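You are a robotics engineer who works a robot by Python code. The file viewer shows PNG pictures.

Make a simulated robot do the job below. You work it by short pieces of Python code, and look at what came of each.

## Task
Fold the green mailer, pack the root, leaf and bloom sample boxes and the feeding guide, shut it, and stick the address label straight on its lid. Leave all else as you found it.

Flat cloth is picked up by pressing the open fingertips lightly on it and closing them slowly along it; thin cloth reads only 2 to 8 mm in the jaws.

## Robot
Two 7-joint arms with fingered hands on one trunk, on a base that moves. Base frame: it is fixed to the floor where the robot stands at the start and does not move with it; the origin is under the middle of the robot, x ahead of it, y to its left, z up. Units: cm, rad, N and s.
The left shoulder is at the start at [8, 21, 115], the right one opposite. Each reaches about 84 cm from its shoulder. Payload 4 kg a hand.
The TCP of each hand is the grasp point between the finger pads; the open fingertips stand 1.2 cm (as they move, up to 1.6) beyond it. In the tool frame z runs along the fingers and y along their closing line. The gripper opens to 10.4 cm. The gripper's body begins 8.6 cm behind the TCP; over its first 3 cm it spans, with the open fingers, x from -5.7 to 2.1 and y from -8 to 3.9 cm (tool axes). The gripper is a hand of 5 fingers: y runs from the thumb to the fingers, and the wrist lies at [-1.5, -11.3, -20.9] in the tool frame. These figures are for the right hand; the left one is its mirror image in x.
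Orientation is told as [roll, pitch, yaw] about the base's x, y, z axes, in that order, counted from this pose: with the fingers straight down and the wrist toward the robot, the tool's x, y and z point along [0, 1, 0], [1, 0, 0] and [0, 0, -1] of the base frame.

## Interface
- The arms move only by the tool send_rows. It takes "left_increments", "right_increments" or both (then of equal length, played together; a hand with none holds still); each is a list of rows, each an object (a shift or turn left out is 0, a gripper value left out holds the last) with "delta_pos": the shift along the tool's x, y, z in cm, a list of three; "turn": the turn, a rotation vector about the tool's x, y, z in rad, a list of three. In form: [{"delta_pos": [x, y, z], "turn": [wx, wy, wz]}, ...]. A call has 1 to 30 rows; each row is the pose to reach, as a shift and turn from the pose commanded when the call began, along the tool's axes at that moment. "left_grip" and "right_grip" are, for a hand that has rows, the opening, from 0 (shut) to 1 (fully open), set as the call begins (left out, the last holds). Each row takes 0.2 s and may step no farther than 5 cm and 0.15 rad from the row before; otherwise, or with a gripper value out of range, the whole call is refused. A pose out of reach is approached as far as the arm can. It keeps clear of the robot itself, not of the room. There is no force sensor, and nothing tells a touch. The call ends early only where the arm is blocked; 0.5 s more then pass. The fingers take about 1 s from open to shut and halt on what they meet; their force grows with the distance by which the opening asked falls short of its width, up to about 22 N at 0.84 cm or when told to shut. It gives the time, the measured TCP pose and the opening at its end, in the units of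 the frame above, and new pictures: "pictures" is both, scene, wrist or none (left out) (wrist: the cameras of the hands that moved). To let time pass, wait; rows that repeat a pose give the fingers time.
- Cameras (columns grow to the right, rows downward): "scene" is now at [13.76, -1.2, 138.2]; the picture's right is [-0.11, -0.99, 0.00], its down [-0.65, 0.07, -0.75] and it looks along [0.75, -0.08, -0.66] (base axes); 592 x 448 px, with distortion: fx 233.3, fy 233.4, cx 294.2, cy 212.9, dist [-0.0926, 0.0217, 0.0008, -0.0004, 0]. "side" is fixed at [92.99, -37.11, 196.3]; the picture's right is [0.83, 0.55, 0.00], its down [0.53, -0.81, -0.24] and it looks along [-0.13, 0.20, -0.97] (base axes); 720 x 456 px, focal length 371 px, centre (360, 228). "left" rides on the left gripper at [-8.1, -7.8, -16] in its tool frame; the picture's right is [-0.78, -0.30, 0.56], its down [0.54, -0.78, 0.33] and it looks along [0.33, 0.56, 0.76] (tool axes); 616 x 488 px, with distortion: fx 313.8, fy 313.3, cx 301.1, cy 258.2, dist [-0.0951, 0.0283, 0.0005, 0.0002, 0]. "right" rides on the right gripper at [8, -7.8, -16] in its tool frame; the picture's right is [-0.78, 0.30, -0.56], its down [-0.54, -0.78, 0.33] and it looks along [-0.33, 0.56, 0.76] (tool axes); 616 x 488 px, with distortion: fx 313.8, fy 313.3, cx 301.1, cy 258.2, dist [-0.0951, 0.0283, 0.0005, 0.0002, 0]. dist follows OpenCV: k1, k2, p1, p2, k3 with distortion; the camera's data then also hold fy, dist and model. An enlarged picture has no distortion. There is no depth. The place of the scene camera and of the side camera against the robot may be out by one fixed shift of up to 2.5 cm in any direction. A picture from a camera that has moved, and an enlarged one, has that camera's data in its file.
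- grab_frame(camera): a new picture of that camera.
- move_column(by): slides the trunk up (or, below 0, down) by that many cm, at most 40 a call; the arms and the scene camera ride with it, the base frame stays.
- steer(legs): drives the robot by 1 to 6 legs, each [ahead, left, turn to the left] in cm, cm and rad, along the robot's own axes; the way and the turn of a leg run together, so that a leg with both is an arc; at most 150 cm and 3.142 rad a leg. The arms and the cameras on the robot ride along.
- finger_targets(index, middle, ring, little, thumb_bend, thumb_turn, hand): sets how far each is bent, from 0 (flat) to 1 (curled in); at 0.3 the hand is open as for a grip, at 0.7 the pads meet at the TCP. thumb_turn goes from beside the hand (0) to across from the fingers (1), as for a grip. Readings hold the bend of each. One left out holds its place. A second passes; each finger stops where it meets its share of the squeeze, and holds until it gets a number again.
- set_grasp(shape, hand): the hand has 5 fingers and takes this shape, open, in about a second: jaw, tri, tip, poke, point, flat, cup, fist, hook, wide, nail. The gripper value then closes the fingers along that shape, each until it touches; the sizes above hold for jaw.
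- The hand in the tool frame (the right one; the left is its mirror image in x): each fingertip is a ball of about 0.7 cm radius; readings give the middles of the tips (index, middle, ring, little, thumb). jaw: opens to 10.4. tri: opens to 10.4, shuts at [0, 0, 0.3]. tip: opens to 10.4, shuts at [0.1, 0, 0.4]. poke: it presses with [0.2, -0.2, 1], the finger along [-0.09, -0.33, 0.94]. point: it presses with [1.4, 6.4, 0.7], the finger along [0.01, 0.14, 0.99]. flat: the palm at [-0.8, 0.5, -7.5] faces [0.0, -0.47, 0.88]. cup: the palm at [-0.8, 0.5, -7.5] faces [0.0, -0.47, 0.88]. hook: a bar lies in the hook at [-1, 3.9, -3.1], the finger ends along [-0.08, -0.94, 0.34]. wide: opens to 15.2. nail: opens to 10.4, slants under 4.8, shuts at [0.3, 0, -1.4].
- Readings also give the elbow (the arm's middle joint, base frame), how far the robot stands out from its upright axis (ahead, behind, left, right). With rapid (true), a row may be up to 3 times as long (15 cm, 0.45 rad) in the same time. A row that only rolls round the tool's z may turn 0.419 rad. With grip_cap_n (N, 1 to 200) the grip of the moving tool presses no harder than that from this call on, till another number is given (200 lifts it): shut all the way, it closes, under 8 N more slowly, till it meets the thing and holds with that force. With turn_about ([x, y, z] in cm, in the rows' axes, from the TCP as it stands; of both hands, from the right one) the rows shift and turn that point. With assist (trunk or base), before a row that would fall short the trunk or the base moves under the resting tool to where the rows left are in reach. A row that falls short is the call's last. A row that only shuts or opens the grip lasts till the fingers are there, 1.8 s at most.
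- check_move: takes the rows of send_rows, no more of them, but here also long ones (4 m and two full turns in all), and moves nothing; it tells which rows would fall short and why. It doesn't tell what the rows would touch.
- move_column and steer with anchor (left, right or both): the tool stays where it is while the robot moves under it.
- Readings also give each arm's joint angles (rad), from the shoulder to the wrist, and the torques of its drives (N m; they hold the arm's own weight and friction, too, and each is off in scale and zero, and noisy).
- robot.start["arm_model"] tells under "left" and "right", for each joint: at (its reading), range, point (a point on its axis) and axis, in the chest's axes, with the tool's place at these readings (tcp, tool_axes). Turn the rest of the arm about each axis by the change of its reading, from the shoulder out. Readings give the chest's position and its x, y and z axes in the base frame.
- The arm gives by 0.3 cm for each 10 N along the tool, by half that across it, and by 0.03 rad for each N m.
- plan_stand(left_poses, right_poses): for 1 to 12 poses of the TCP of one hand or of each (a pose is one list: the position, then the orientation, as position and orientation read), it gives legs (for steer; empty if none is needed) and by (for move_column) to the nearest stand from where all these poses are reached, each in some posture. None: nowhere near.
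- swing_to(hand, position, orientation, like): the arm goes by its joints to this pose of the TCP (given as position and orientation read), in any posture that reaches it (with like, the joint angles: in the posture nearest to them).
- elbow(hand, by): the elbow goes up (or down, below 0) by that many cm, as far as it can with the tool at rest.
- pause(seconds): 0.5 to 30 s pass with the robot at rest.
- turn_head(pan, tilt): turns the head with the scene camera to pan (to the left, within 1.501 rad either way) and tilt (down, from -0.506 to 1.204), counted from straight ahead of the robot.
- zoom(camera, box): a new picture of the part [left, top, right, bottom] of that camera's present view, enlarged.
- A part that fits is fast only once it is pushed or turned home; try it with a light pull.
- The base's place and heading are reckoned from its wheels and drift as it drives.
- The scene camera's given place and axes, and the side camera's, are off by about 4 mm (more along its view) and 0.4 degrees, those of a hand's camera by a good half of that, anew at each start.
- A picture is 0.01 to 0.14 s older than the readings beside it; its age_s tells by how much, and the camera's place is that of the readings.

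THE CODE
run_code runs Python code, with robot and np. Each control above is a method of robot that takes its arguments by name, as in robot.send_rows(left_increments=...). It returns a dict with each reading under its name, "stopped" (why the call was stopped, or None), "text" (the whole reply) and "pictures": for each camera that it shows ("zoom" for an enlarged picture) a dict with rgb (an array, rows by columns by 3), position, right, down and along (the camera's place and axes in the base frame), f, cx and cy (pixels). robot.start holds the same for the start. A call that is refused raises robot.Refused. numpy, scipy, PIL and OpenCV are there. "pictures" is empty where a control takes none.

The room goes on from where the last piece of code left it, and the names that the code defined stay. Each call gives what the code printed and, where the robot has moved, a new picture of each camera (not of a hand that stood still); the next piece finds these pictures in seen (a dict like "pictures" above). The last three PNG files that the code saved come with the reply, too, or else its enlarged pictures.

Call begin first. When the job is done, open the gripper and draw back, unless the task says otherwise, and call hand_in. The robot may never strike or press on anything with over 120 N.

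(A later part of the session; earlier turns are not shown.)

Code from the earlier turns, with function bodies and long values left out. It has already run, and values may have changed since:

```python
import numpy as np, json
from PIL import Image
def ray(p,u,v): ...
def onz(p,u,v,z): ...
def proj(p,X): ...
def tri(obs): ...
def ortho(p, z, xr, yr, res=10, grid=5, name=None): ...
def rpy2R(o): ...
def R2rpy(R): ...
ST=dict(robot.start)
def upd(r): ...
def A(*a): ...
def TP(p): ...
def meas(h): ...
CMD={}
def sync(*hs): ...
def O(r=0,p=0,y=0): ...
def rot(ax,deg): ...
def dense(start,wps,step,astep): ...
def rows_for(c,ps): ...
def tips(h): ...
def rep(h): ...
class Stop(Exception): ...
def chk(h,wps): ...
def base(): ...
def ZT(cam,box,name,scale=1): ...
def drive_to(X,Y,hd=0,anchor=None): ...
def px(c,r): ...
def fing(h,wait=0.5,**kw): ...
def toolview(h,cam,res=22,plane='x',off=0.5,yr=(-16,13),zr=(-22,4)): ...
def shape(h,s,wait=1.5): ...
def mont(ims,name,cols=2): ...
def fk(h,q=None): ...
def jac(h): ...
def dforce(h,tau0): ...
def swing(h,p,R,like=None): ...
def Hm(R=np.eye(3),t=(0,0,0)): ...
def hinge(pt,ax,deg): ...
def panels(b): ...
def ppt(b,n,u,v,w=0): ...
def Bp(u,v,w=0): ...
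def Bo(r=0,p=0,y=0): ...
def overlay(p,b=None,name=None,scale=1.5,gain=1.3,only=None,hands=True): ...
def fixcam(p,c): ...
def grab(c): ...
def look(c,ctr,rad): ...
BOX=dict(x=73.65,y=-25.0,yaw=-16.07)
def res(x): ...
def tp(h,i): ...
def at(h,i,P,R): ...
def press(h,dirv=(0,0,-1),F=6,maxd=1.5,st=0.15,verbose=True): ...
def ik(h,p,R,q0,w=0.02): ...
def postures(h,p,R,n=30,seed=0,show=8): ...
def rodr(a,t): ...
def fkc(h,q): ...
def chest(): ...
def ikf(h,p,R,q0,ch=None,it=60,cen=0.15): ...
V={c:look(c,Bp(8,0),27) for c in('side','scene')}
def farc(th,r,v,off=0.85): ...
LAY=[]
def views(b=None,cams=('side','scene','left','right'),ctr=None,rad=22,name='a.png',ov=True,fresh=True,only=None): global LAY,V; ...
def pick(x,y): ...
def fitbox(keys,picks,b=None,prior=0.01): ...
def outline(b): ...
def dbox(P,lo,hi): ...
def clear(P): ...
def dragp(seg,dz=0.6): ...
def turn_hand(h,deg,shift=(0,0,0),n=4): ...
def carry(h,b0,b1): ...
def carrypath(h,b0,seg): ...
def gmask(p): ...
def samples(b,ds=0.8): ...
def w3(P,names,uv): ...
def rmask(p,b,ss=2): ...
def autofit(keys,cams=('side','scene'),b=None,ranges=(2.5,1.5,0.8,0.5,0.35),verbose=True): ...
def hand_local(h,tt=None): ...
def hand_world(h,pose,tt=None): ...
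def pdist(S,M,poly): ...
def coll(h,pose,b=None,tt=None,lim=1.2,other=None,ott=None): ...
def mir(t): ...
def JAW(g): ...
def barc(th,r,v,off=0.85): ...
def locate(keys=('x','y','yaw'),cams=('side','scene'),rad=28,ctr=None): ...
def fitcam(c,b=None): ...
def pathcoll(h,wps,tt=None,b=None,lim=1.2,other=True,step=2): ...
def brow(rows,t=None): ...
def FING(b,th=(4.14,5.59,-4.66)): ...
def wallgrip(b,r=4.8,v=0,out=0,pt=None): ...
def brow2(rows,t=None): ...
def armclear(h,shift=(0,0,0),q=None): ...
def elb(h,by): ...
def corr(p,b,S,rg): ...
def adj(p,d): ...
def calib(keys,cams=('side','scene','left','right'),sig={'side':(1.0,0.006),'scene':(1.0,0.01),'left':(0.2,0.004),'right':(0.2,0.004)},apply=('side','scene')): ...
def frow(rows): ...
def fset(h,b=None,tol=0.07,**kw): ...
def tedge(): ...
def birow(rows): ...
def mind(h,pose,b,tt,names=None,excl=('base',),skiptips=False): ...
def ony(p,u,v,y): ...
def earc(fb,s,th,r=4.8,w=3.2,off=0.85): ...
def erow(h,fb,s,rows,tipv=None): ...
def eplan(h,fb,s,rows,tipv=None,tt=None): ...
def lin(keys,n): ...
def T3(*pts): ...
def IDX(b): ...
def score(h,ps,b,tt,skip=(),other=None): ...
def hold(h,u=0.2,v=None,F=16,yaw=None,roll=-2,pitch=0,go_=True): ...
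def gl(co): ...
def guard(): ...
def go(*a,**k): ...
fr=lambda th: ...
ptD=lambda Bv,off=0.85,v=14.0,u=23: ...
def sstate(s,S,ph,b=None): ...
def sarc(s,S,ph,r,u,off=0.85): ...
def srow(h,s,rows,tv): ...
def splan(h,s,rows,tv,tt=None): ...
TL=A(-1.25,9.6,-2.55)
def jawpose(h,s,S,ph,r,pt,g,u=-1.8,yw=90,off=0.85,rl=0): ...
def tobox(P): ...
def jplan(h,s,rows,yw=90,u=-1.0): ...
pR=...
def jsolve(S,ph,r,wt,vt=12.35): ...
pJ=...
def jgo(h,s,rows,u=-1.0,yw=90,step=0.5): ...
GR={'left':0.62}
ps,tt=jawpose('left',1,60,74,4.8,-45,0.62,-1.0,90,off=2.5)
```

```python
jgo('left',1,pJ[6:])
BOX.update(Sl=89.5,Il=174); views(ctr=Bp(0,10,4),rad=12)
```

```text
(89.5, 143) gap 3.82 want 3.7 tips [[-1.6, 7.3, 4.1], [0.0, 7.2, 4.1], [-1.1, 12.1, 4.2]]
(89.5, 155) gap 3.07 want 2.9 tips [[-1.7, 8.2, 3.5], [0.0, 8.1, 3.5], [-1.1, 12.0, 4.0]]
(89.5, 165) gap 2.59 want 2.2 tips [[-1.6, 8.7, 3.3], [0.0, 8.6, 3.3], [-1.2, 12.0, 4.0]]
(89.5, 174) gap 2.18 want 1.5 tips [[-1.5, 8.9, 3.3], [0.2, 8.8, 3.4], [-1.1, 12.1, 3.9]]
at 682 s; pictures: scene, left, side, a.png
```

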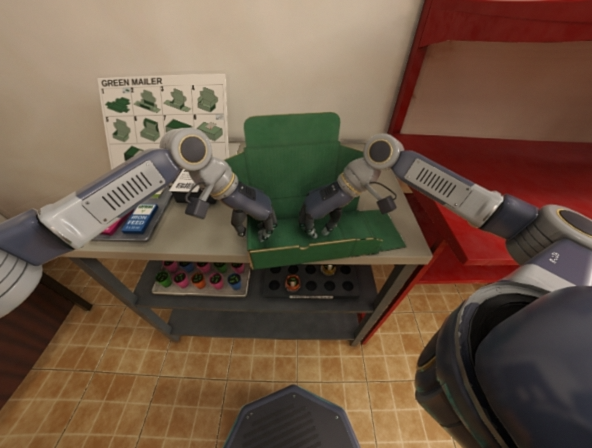

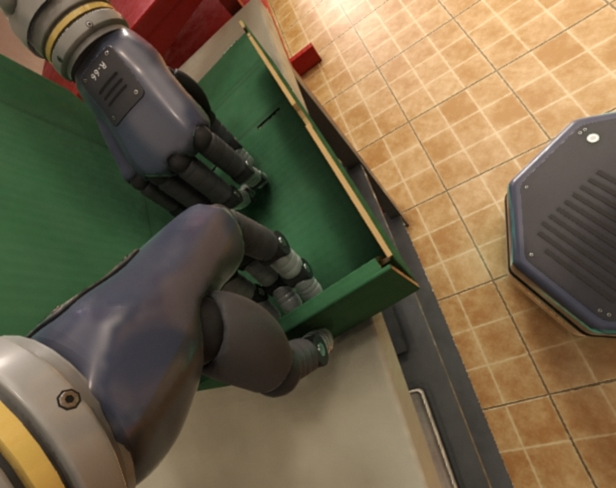

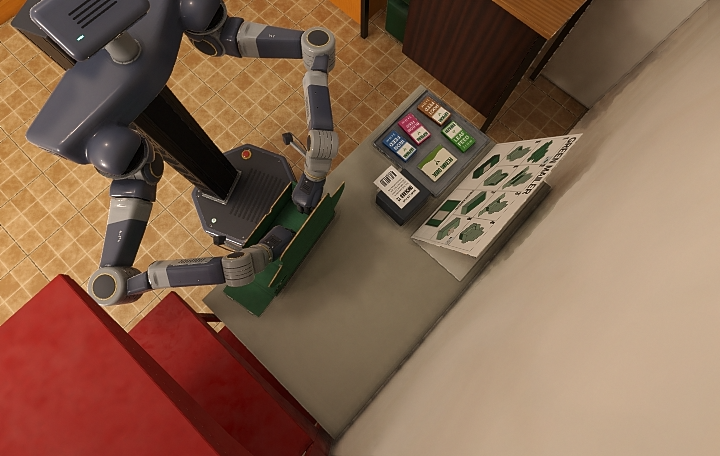

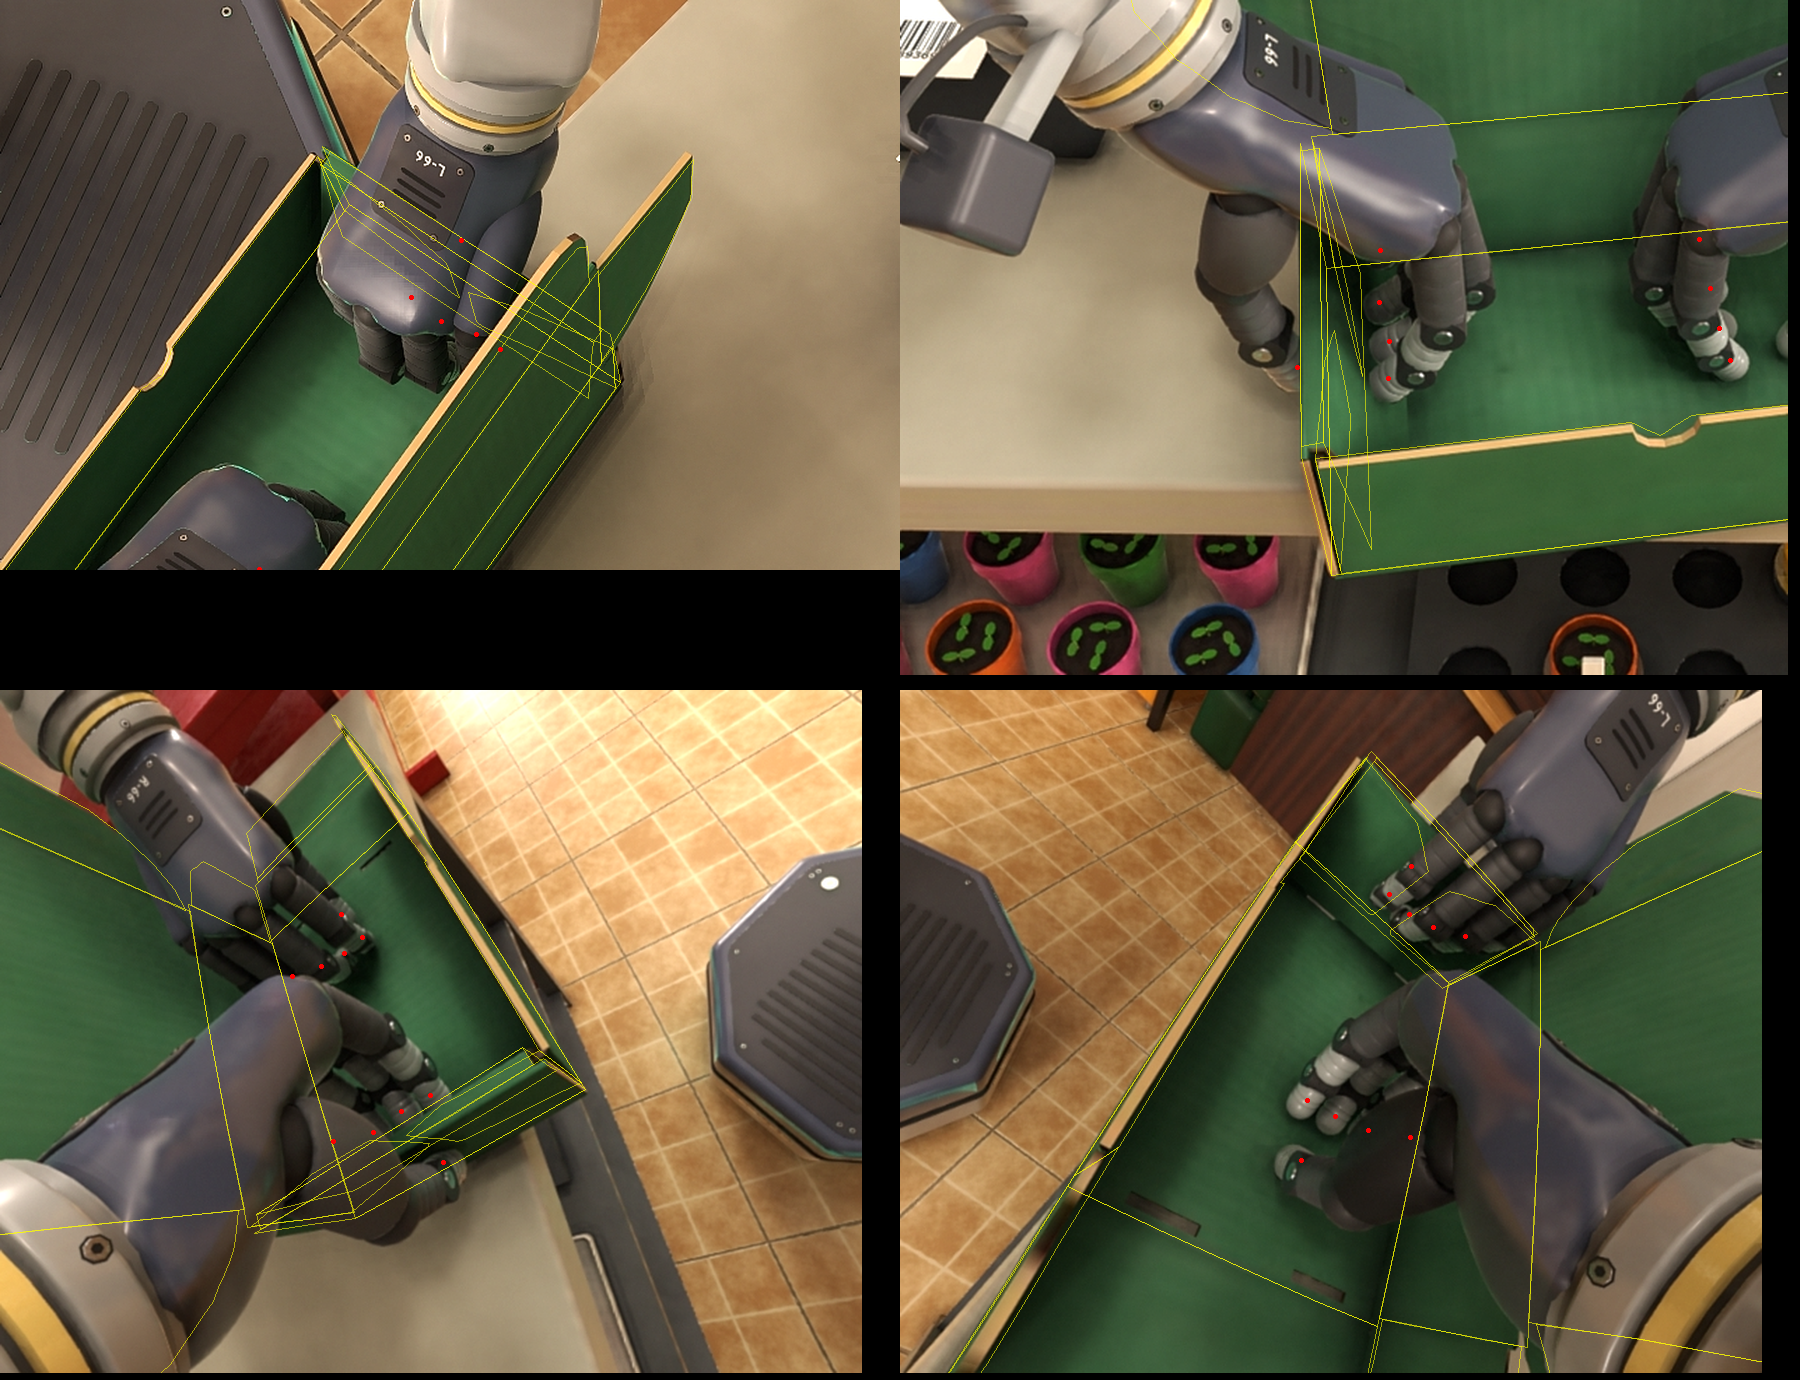

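```python
pz=look('right',Bp(-2,9.5,1.5),6); pl=look('left',Bp(-6.5,11,6),3)
M=Image.new('RGB',(1800,720)); M.paste(overlay(pz,dict(BOX,Il=163),scale=1.4,hands=False,only=[]),(0,0)); M.paste(overlay(pl,dict(BOX,Il=163),scale=1.4,hands=False,only=[]),(900,0)); M.save('a.png')
```

```text
at 682 s; pictures: a.png
```

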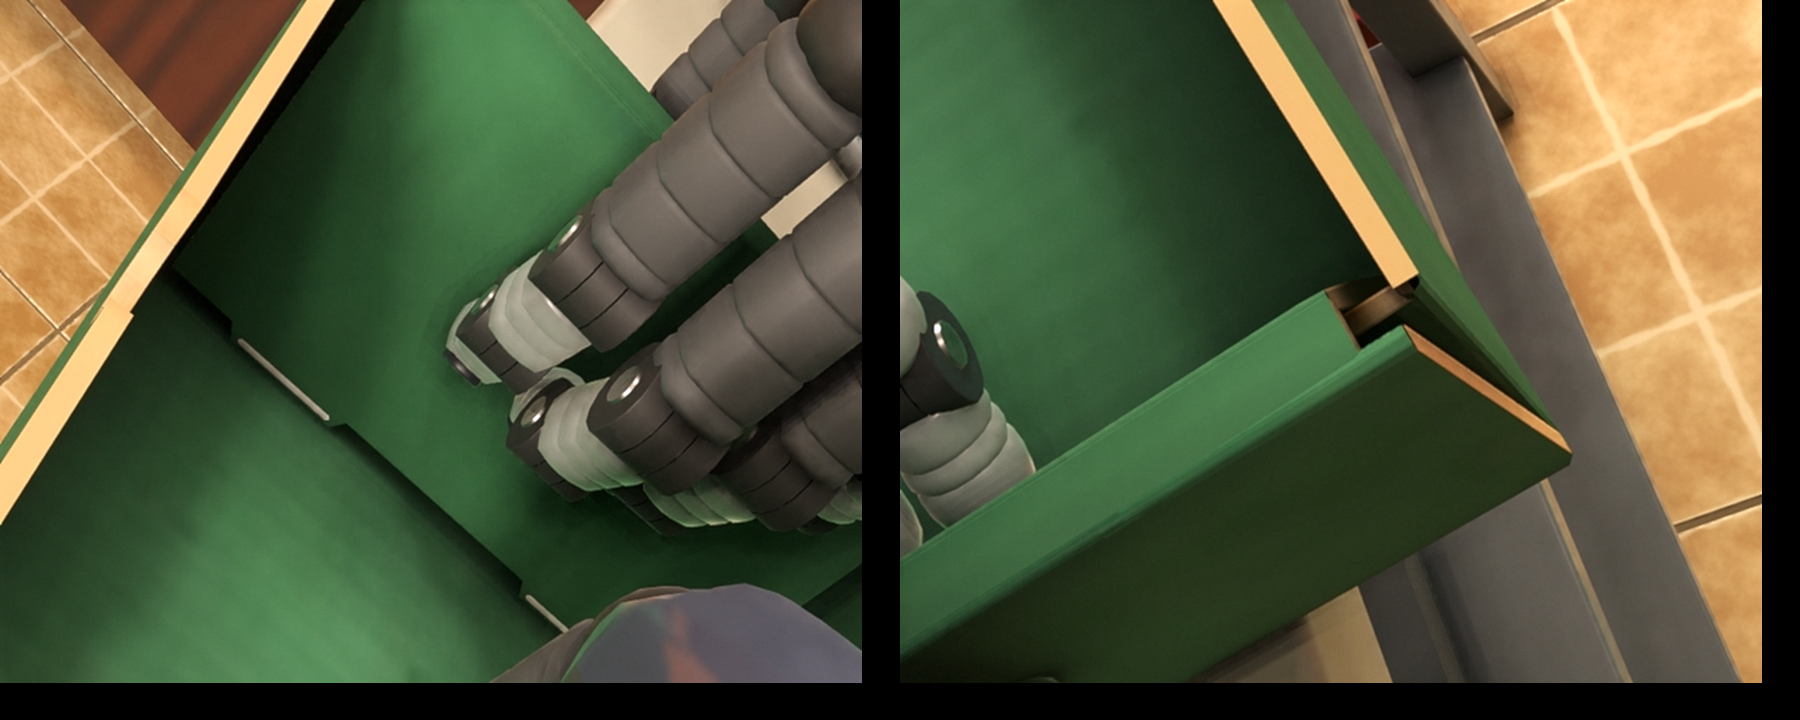

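```python
def st(h): print('gap',ST[h+'_finger_gap'],'tips',tobox(tips(h))[[0,1,2,4]].round(1).tolist())
go(left=CMD['left'],lg=0.0,quiet=True); st('left')
upd(robot.pause(seconds=0.5)); st('left')
def two(c1,p1,r1,c2,p2,r2,b=None,name='a.png',only=[]):
    global LAY
    M=Image.new('RGB',(1800,690)); LAY=[]
    for k,(c,p,r) in enumerate(((c1,p1,r1),(c2,p2,r2))):
        V[c]=look(c,p,r); sc={'side':1.25,'scene':1.5}.get(c,1.4); LAY.append((c,sc)); M.paste(overlay(V[c],b or BOX,scale=sc,hands=False,only=only),(900*k,0))
    M.save(name)
two('right',Bp(-2,9.5,1.5),6,'scene',Bp(0,10,3),7)
```

```text
gap 2.11 tips [[-1.4, 8.9, 3.3], [0.2, 8.9, 3.3], [1.8, 9.1, 3.7], [-0.9, 12.0, 3.8]]
gap 2.11 tips [[-1.4, 8.9, 3.3], [0.2, 8.9, 3.3], [1.8, 9.1, 3.7], [-0.9, 12.0, 3.8]]
at 684 s; pictures: scene, side, a.png
```

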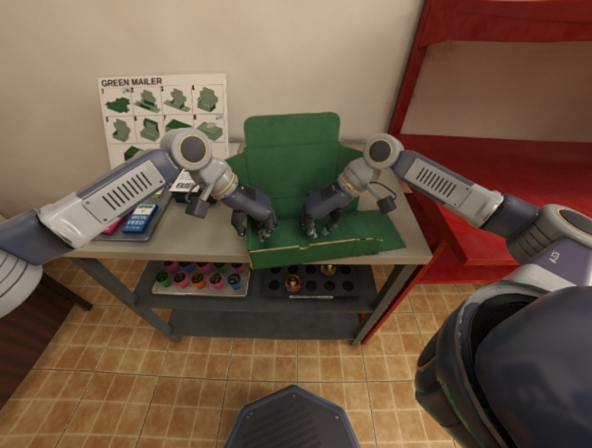

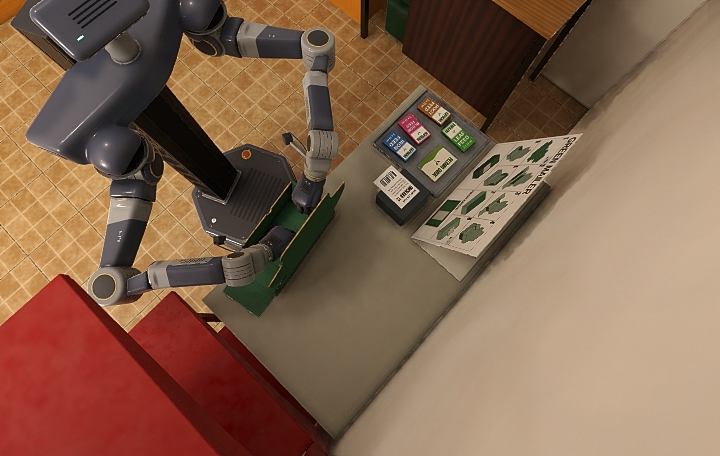

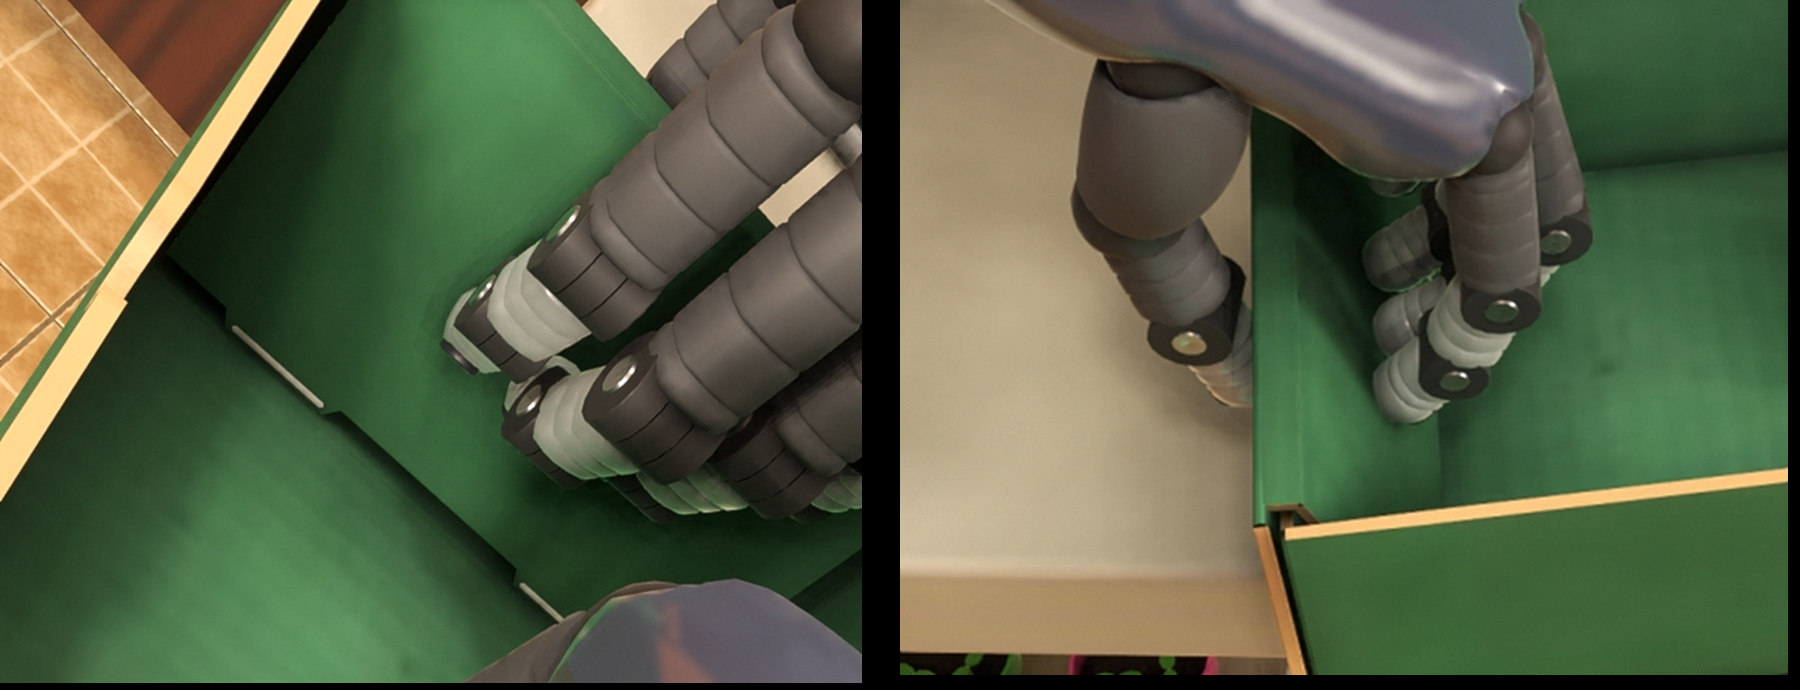

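```python
thv=np.array(ST['left_fingertips'][4]); Pth=CMD['left'][0]+CMD['left'][1]@thv
tau0=np.array(ST['left_joint torques'])
for pt in (5,1.5,-2):
    go(left=at('left',thv,Pth,Bo(0,pt,-90)),astep=0.02,quiet=True); st('left'); print('  f',dforce('left',tau0))
two('right',Bp(-2,9.5,1.5),6,'scene',Bp(0,10,3),7)
```

```text
gap 2.04 tips [[-1.7, 9.0, 3.4], [0.1, 8.9, 3.4], [1.6, 8.9, 3.9], [-1.0, 12.0, 3.9]]
  f [ 2.56 -1.67 -4.2 ]
gap 2.04 tips [[-1.6, 9.1, 3.4], [0.1, 8.9, 3.3], [1.7, 9.0, 3.9], [-1.2, 12.1, 3.8]]
  f [ 1.91  0.21 -3.19]
gap 1.83 tips [[-1.7, 9.3, 3.7], [-0.1, 9.4, 3.6], [1.5, 9.4, 4.1], [-1.2, 12.0, 3.8]]
  f [ 0.08  1.55 -5.34]
at 689 s; pictures: scene, left, side, a.png
```

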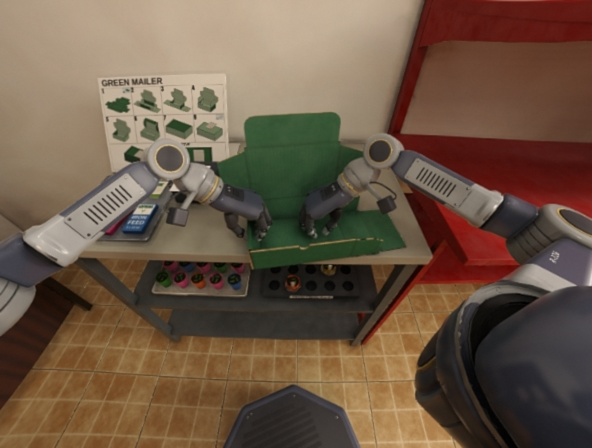

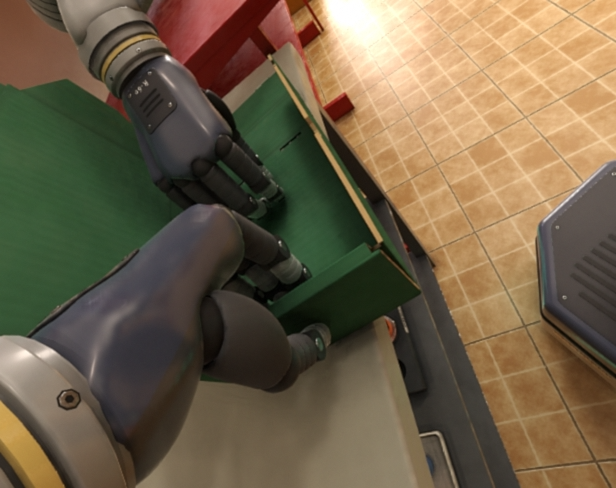

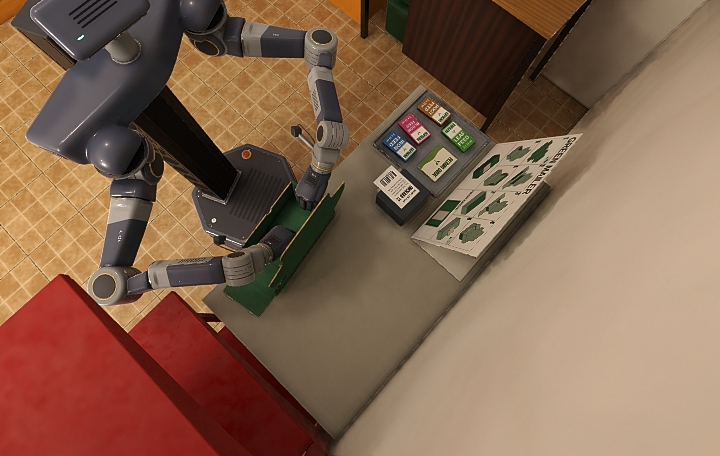

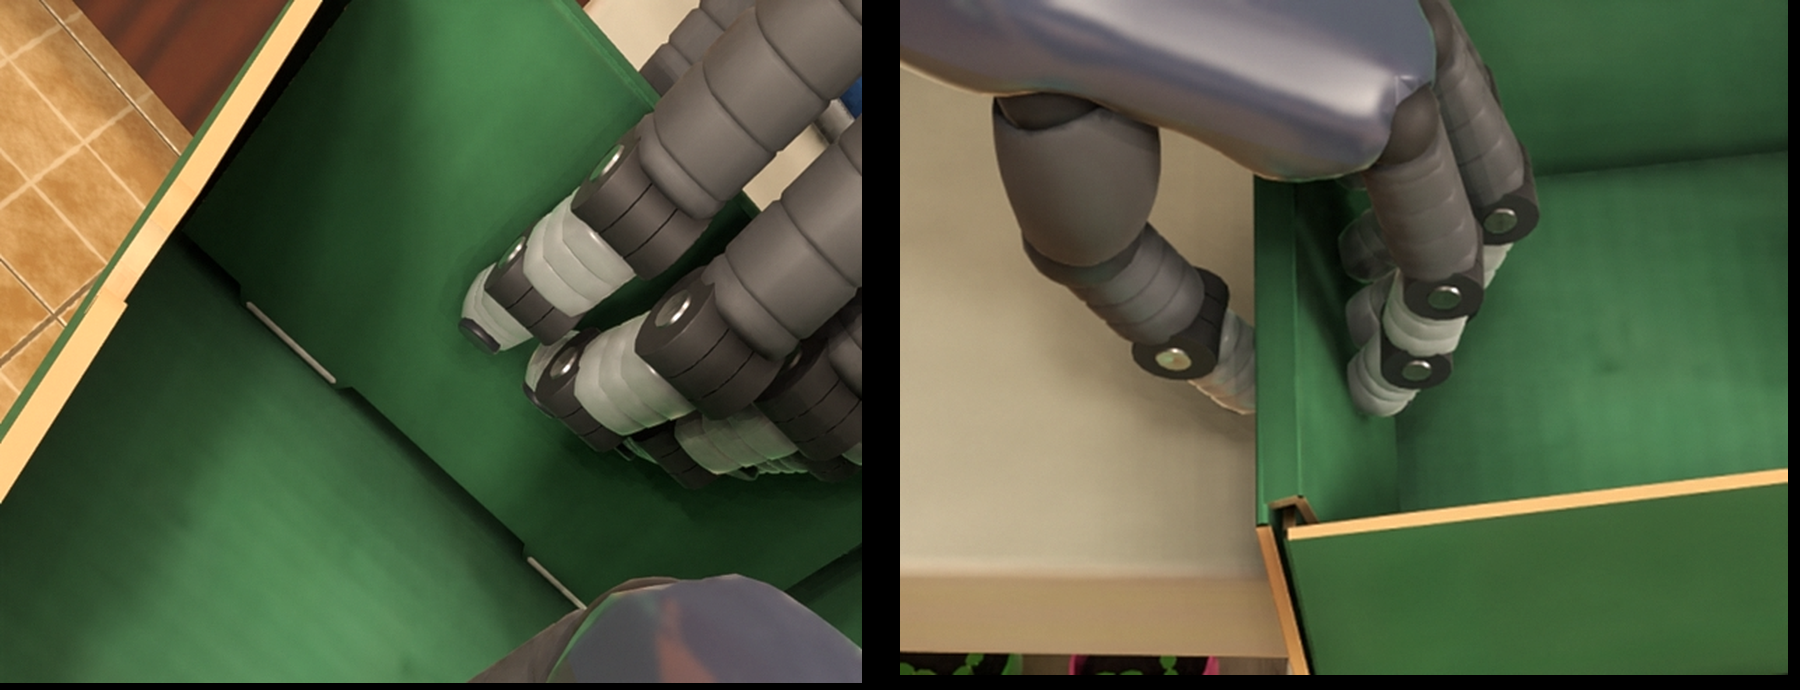

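```python
for pt in (-5,-8,-11):
    go(left=at('left',thv,Pth,Bo(0,pt,-90)),astep=0.02,quiet=True); st('left'); print('  f',dforce('left',tau0))
    if ST['left_finger_gap']<1.0: break
two('right',Bp(-2,9.5,1.5),6,'scene',Bp(0,10,3),7)
```

```text
gap 1.51 tips [[-1.5, 9.5, 3.7], [0.1, 9.6, 3.7], [1.9, 9.7, 4.1], [-1.1, 11.8, 3.7]]
  f [ 0.26  2.46 -5.92]
gap 1.26 tips [[-1.4, 10.0, 3.8], [0.1, 9.9, 3.7], [1.7, 9.8, 4.1], [-1.1, 11.9, 3.6]]
  f [ 0.23  4.46 -8.19]
gap 1.19 tips [[-1.4, 10.1, 3.8], [0.1, 10.0, 3.8], [1.6, 10.0, 4.2], [-1.1, 12.0, 3.6]]
  f [ 0.74  2.92 -8.77]
at 693 s; pictures: scene, left, side, a.png
```

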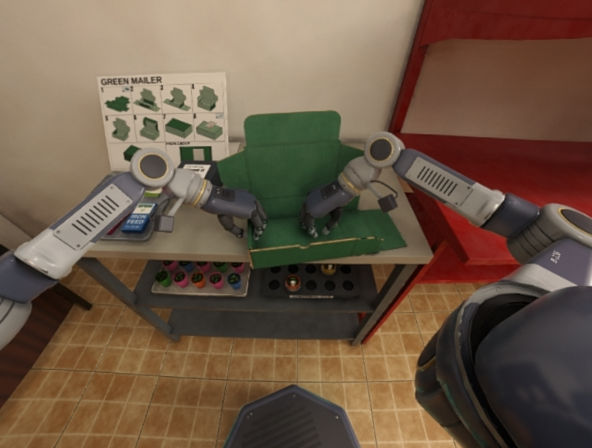

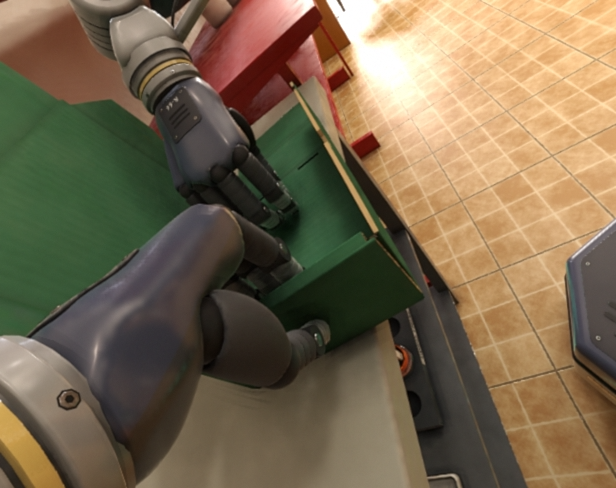

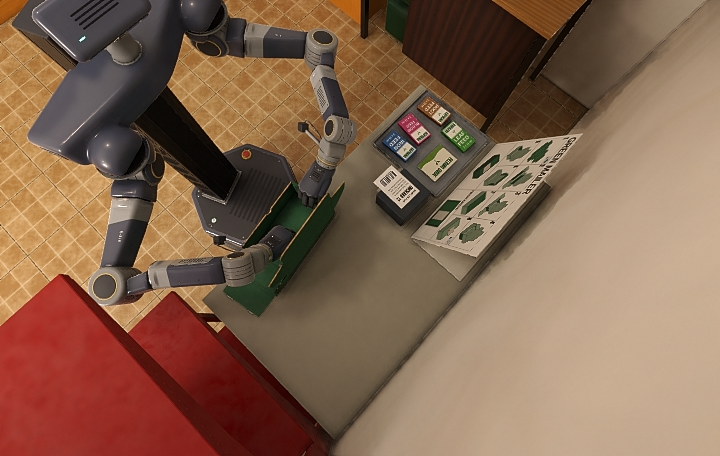

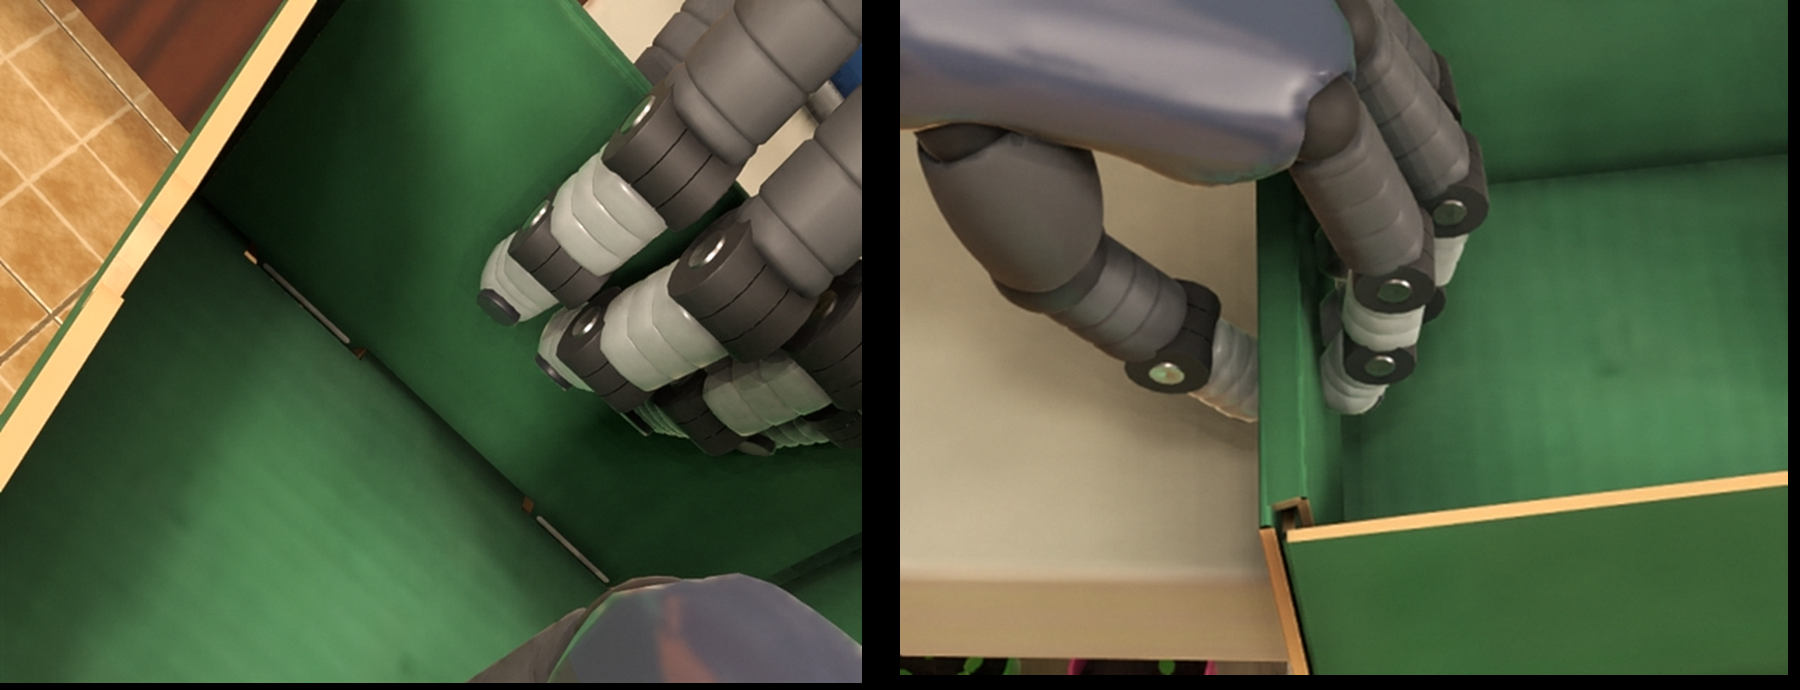

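```python
thv=np.array(ST['left_fingertips'][4]); Pth=CMD['left'][0]+CMD['left'][1]@thv
for pt in (-7,-3,1):
    go(left=at('left',thv,Pth,Bo(0,pt,-90)),astep=0.02,quiet=True); st('left'); print('  f',dforce('left',tau0))
two('right',Bp(-2,9.5,1.5),6,'scene',Bp(0,10,3),7)
```

```text
gap 1.05 tips [[-1.5, 10.1, 3.7], [-0.0, 10.0, 3.6], [1.6, 9.8, 4.1], [-1.2, 12.0, 3.5]]
  f [ 1.01  5.26 -7.73]
gap 1.13 tips [[-1.5, 10.1, 3.6], [-0.0, 9.9, 3.5], [1.6, 9.9, 4.0], [-1.2, 12.0, 3.5]]
  f [ 0.06  4.85 -7.38]
gap 1.0 tips [[-1.5, 10.1, 3.5], [-0.0, 9.9, 3.5], [1.6, 9.9, 3.9], [-1.2, 12.0, 3.5]]
  f [ 0.06  3.89 -5.86]
at 696 s; pictures: scene, left, side, a.png
```

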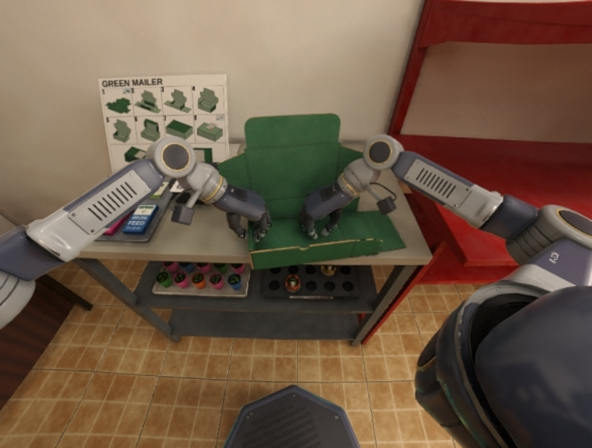

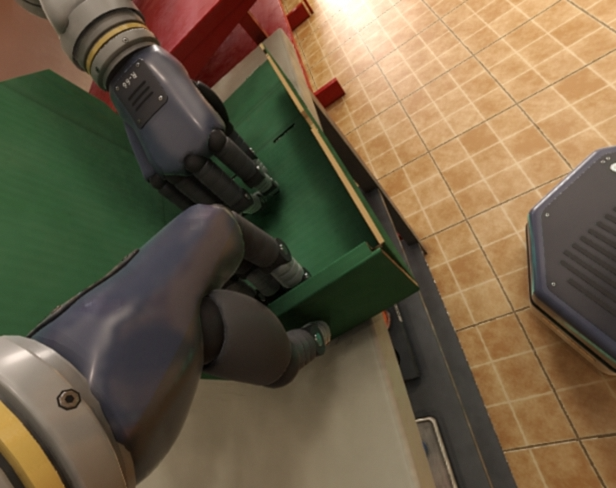

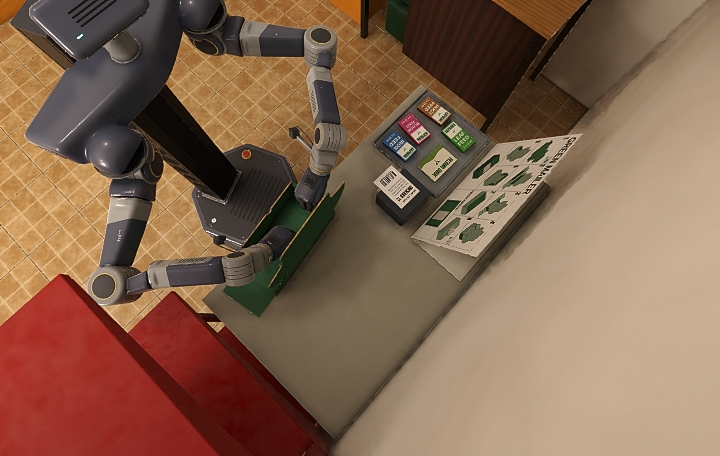

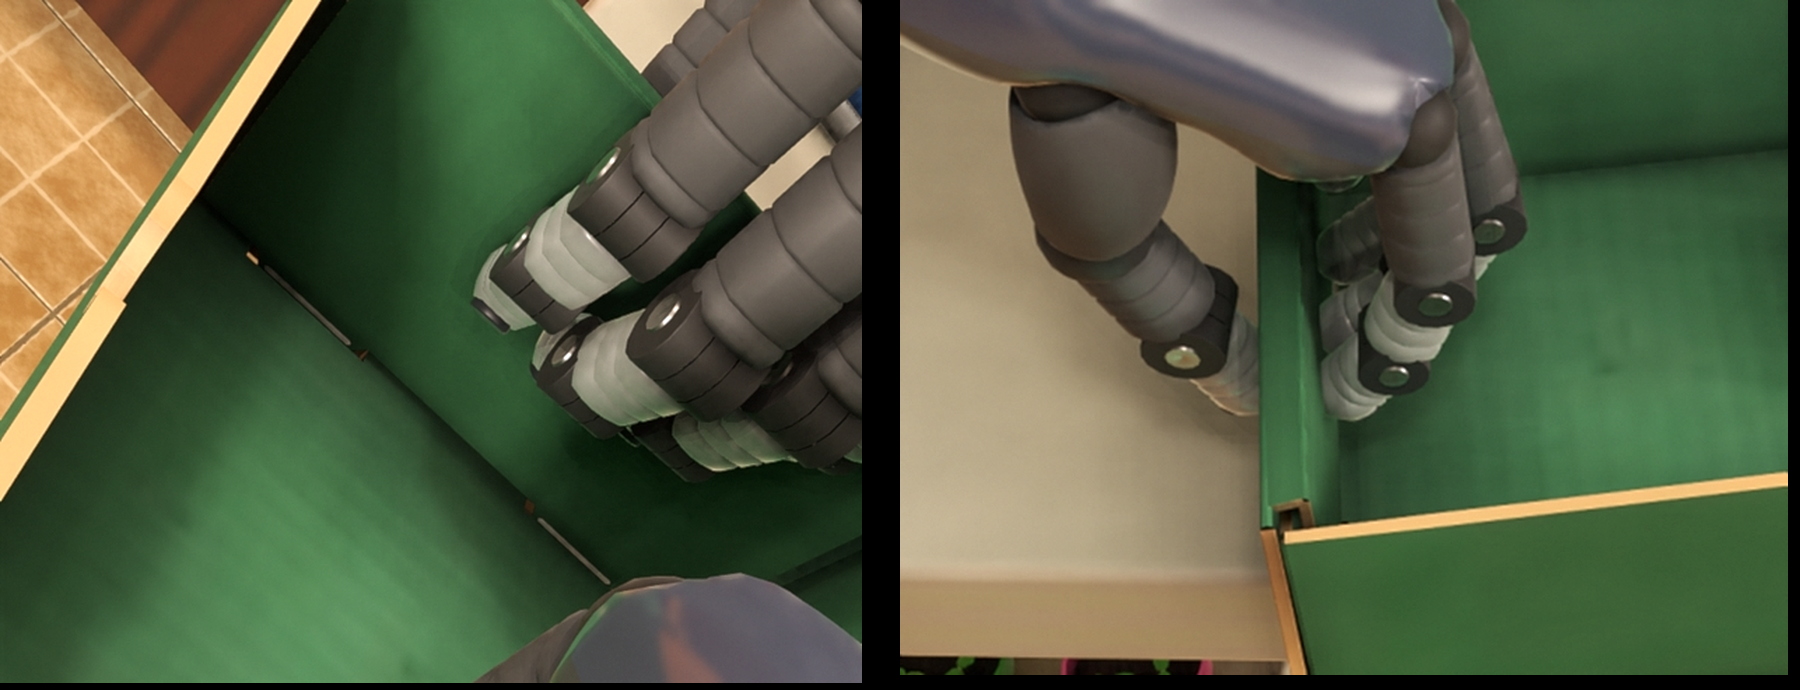

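```python
for pt in (5,9):
    go(left=at('left',thv,Pth+A(0,0,-0.15),Bo(0,pt,-90)),astep=0.02,quiet=True); st('left'); print('  f',dforce('left',tau0))
two('right',Bp(-3.5,10.7,0.2),2.6,'scene',Bp(-5,10.5,5),4)
```

```text
gap 0.94 tips [[-1.7, 10.1, 3.6], [0.1, 10.0, 3.5], [1.7, 9.9, 4.1], [-1.2, 12.0, 3.8]]
  f [ 0.17  3.02 -2.49]
gap 0.9 tips [[-1.5, 9.9, 3.6], [0.1, 9.9, 3.5], [1.7, 9.8, 3.8], [-1.0, 11.8, 3.8]]
  f [-1.61  3.29 -2.95]
at 699 s; pictures: scene, right, left, side, a.png
```

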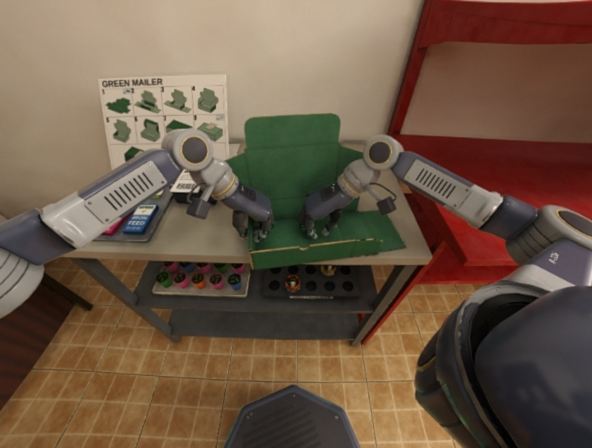

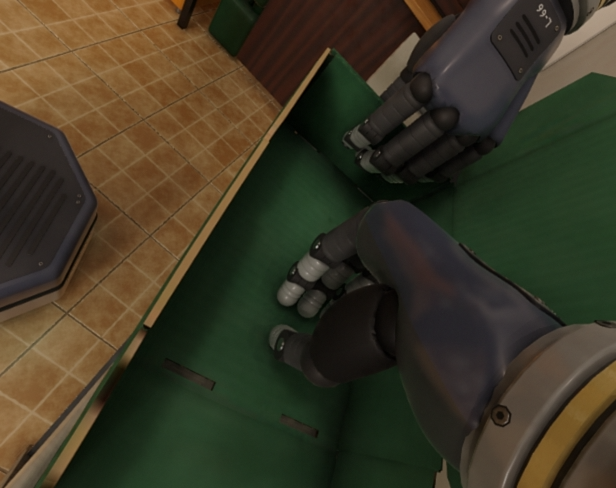

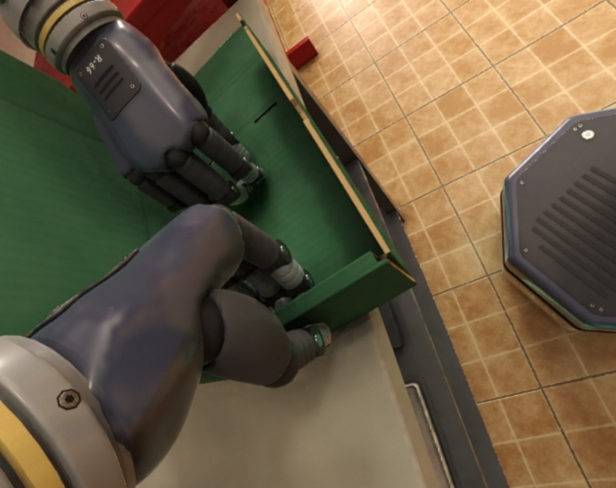

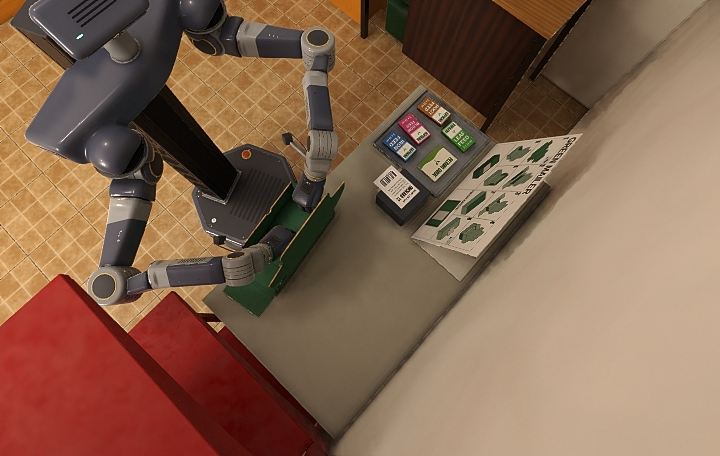

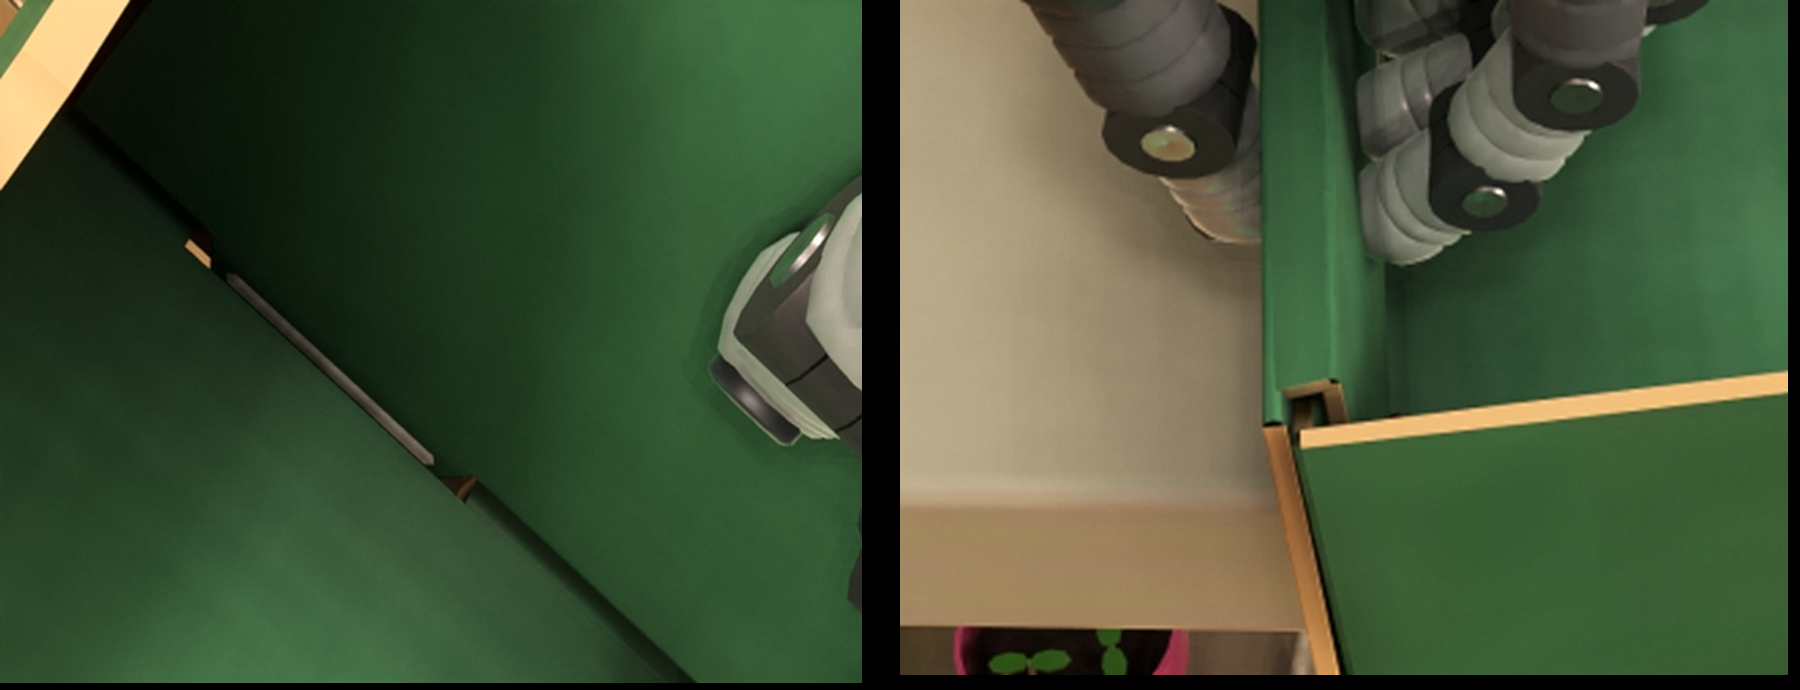

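```python
go(left=CMD['left'],lg=0.16,quiet=True); st('left')
go(left=CMD['left'],lg=0.32,quiet=True); st('left'); GR['left']=0.32
two('right',Bp(-1.5,10.7,0.8),5,'scene',Bp(-2,10.5,4),7)
```

```text
gap 1.73 tips [[-1.4, 9.7, 3.2], [0.2, 9.7, 3.1], [1.7, 9.4, 3.5], [-1.0, 12.3, 3.5]]
gap 3.01 tips [[-1.6, 8.7, 2.8], [0.1, 8.7, 2.7], [1.8, 8.4, 3.2], [-1.2, 13.2, 3.6]]
at 701 s; pictures: scene, left, side, a.png
```

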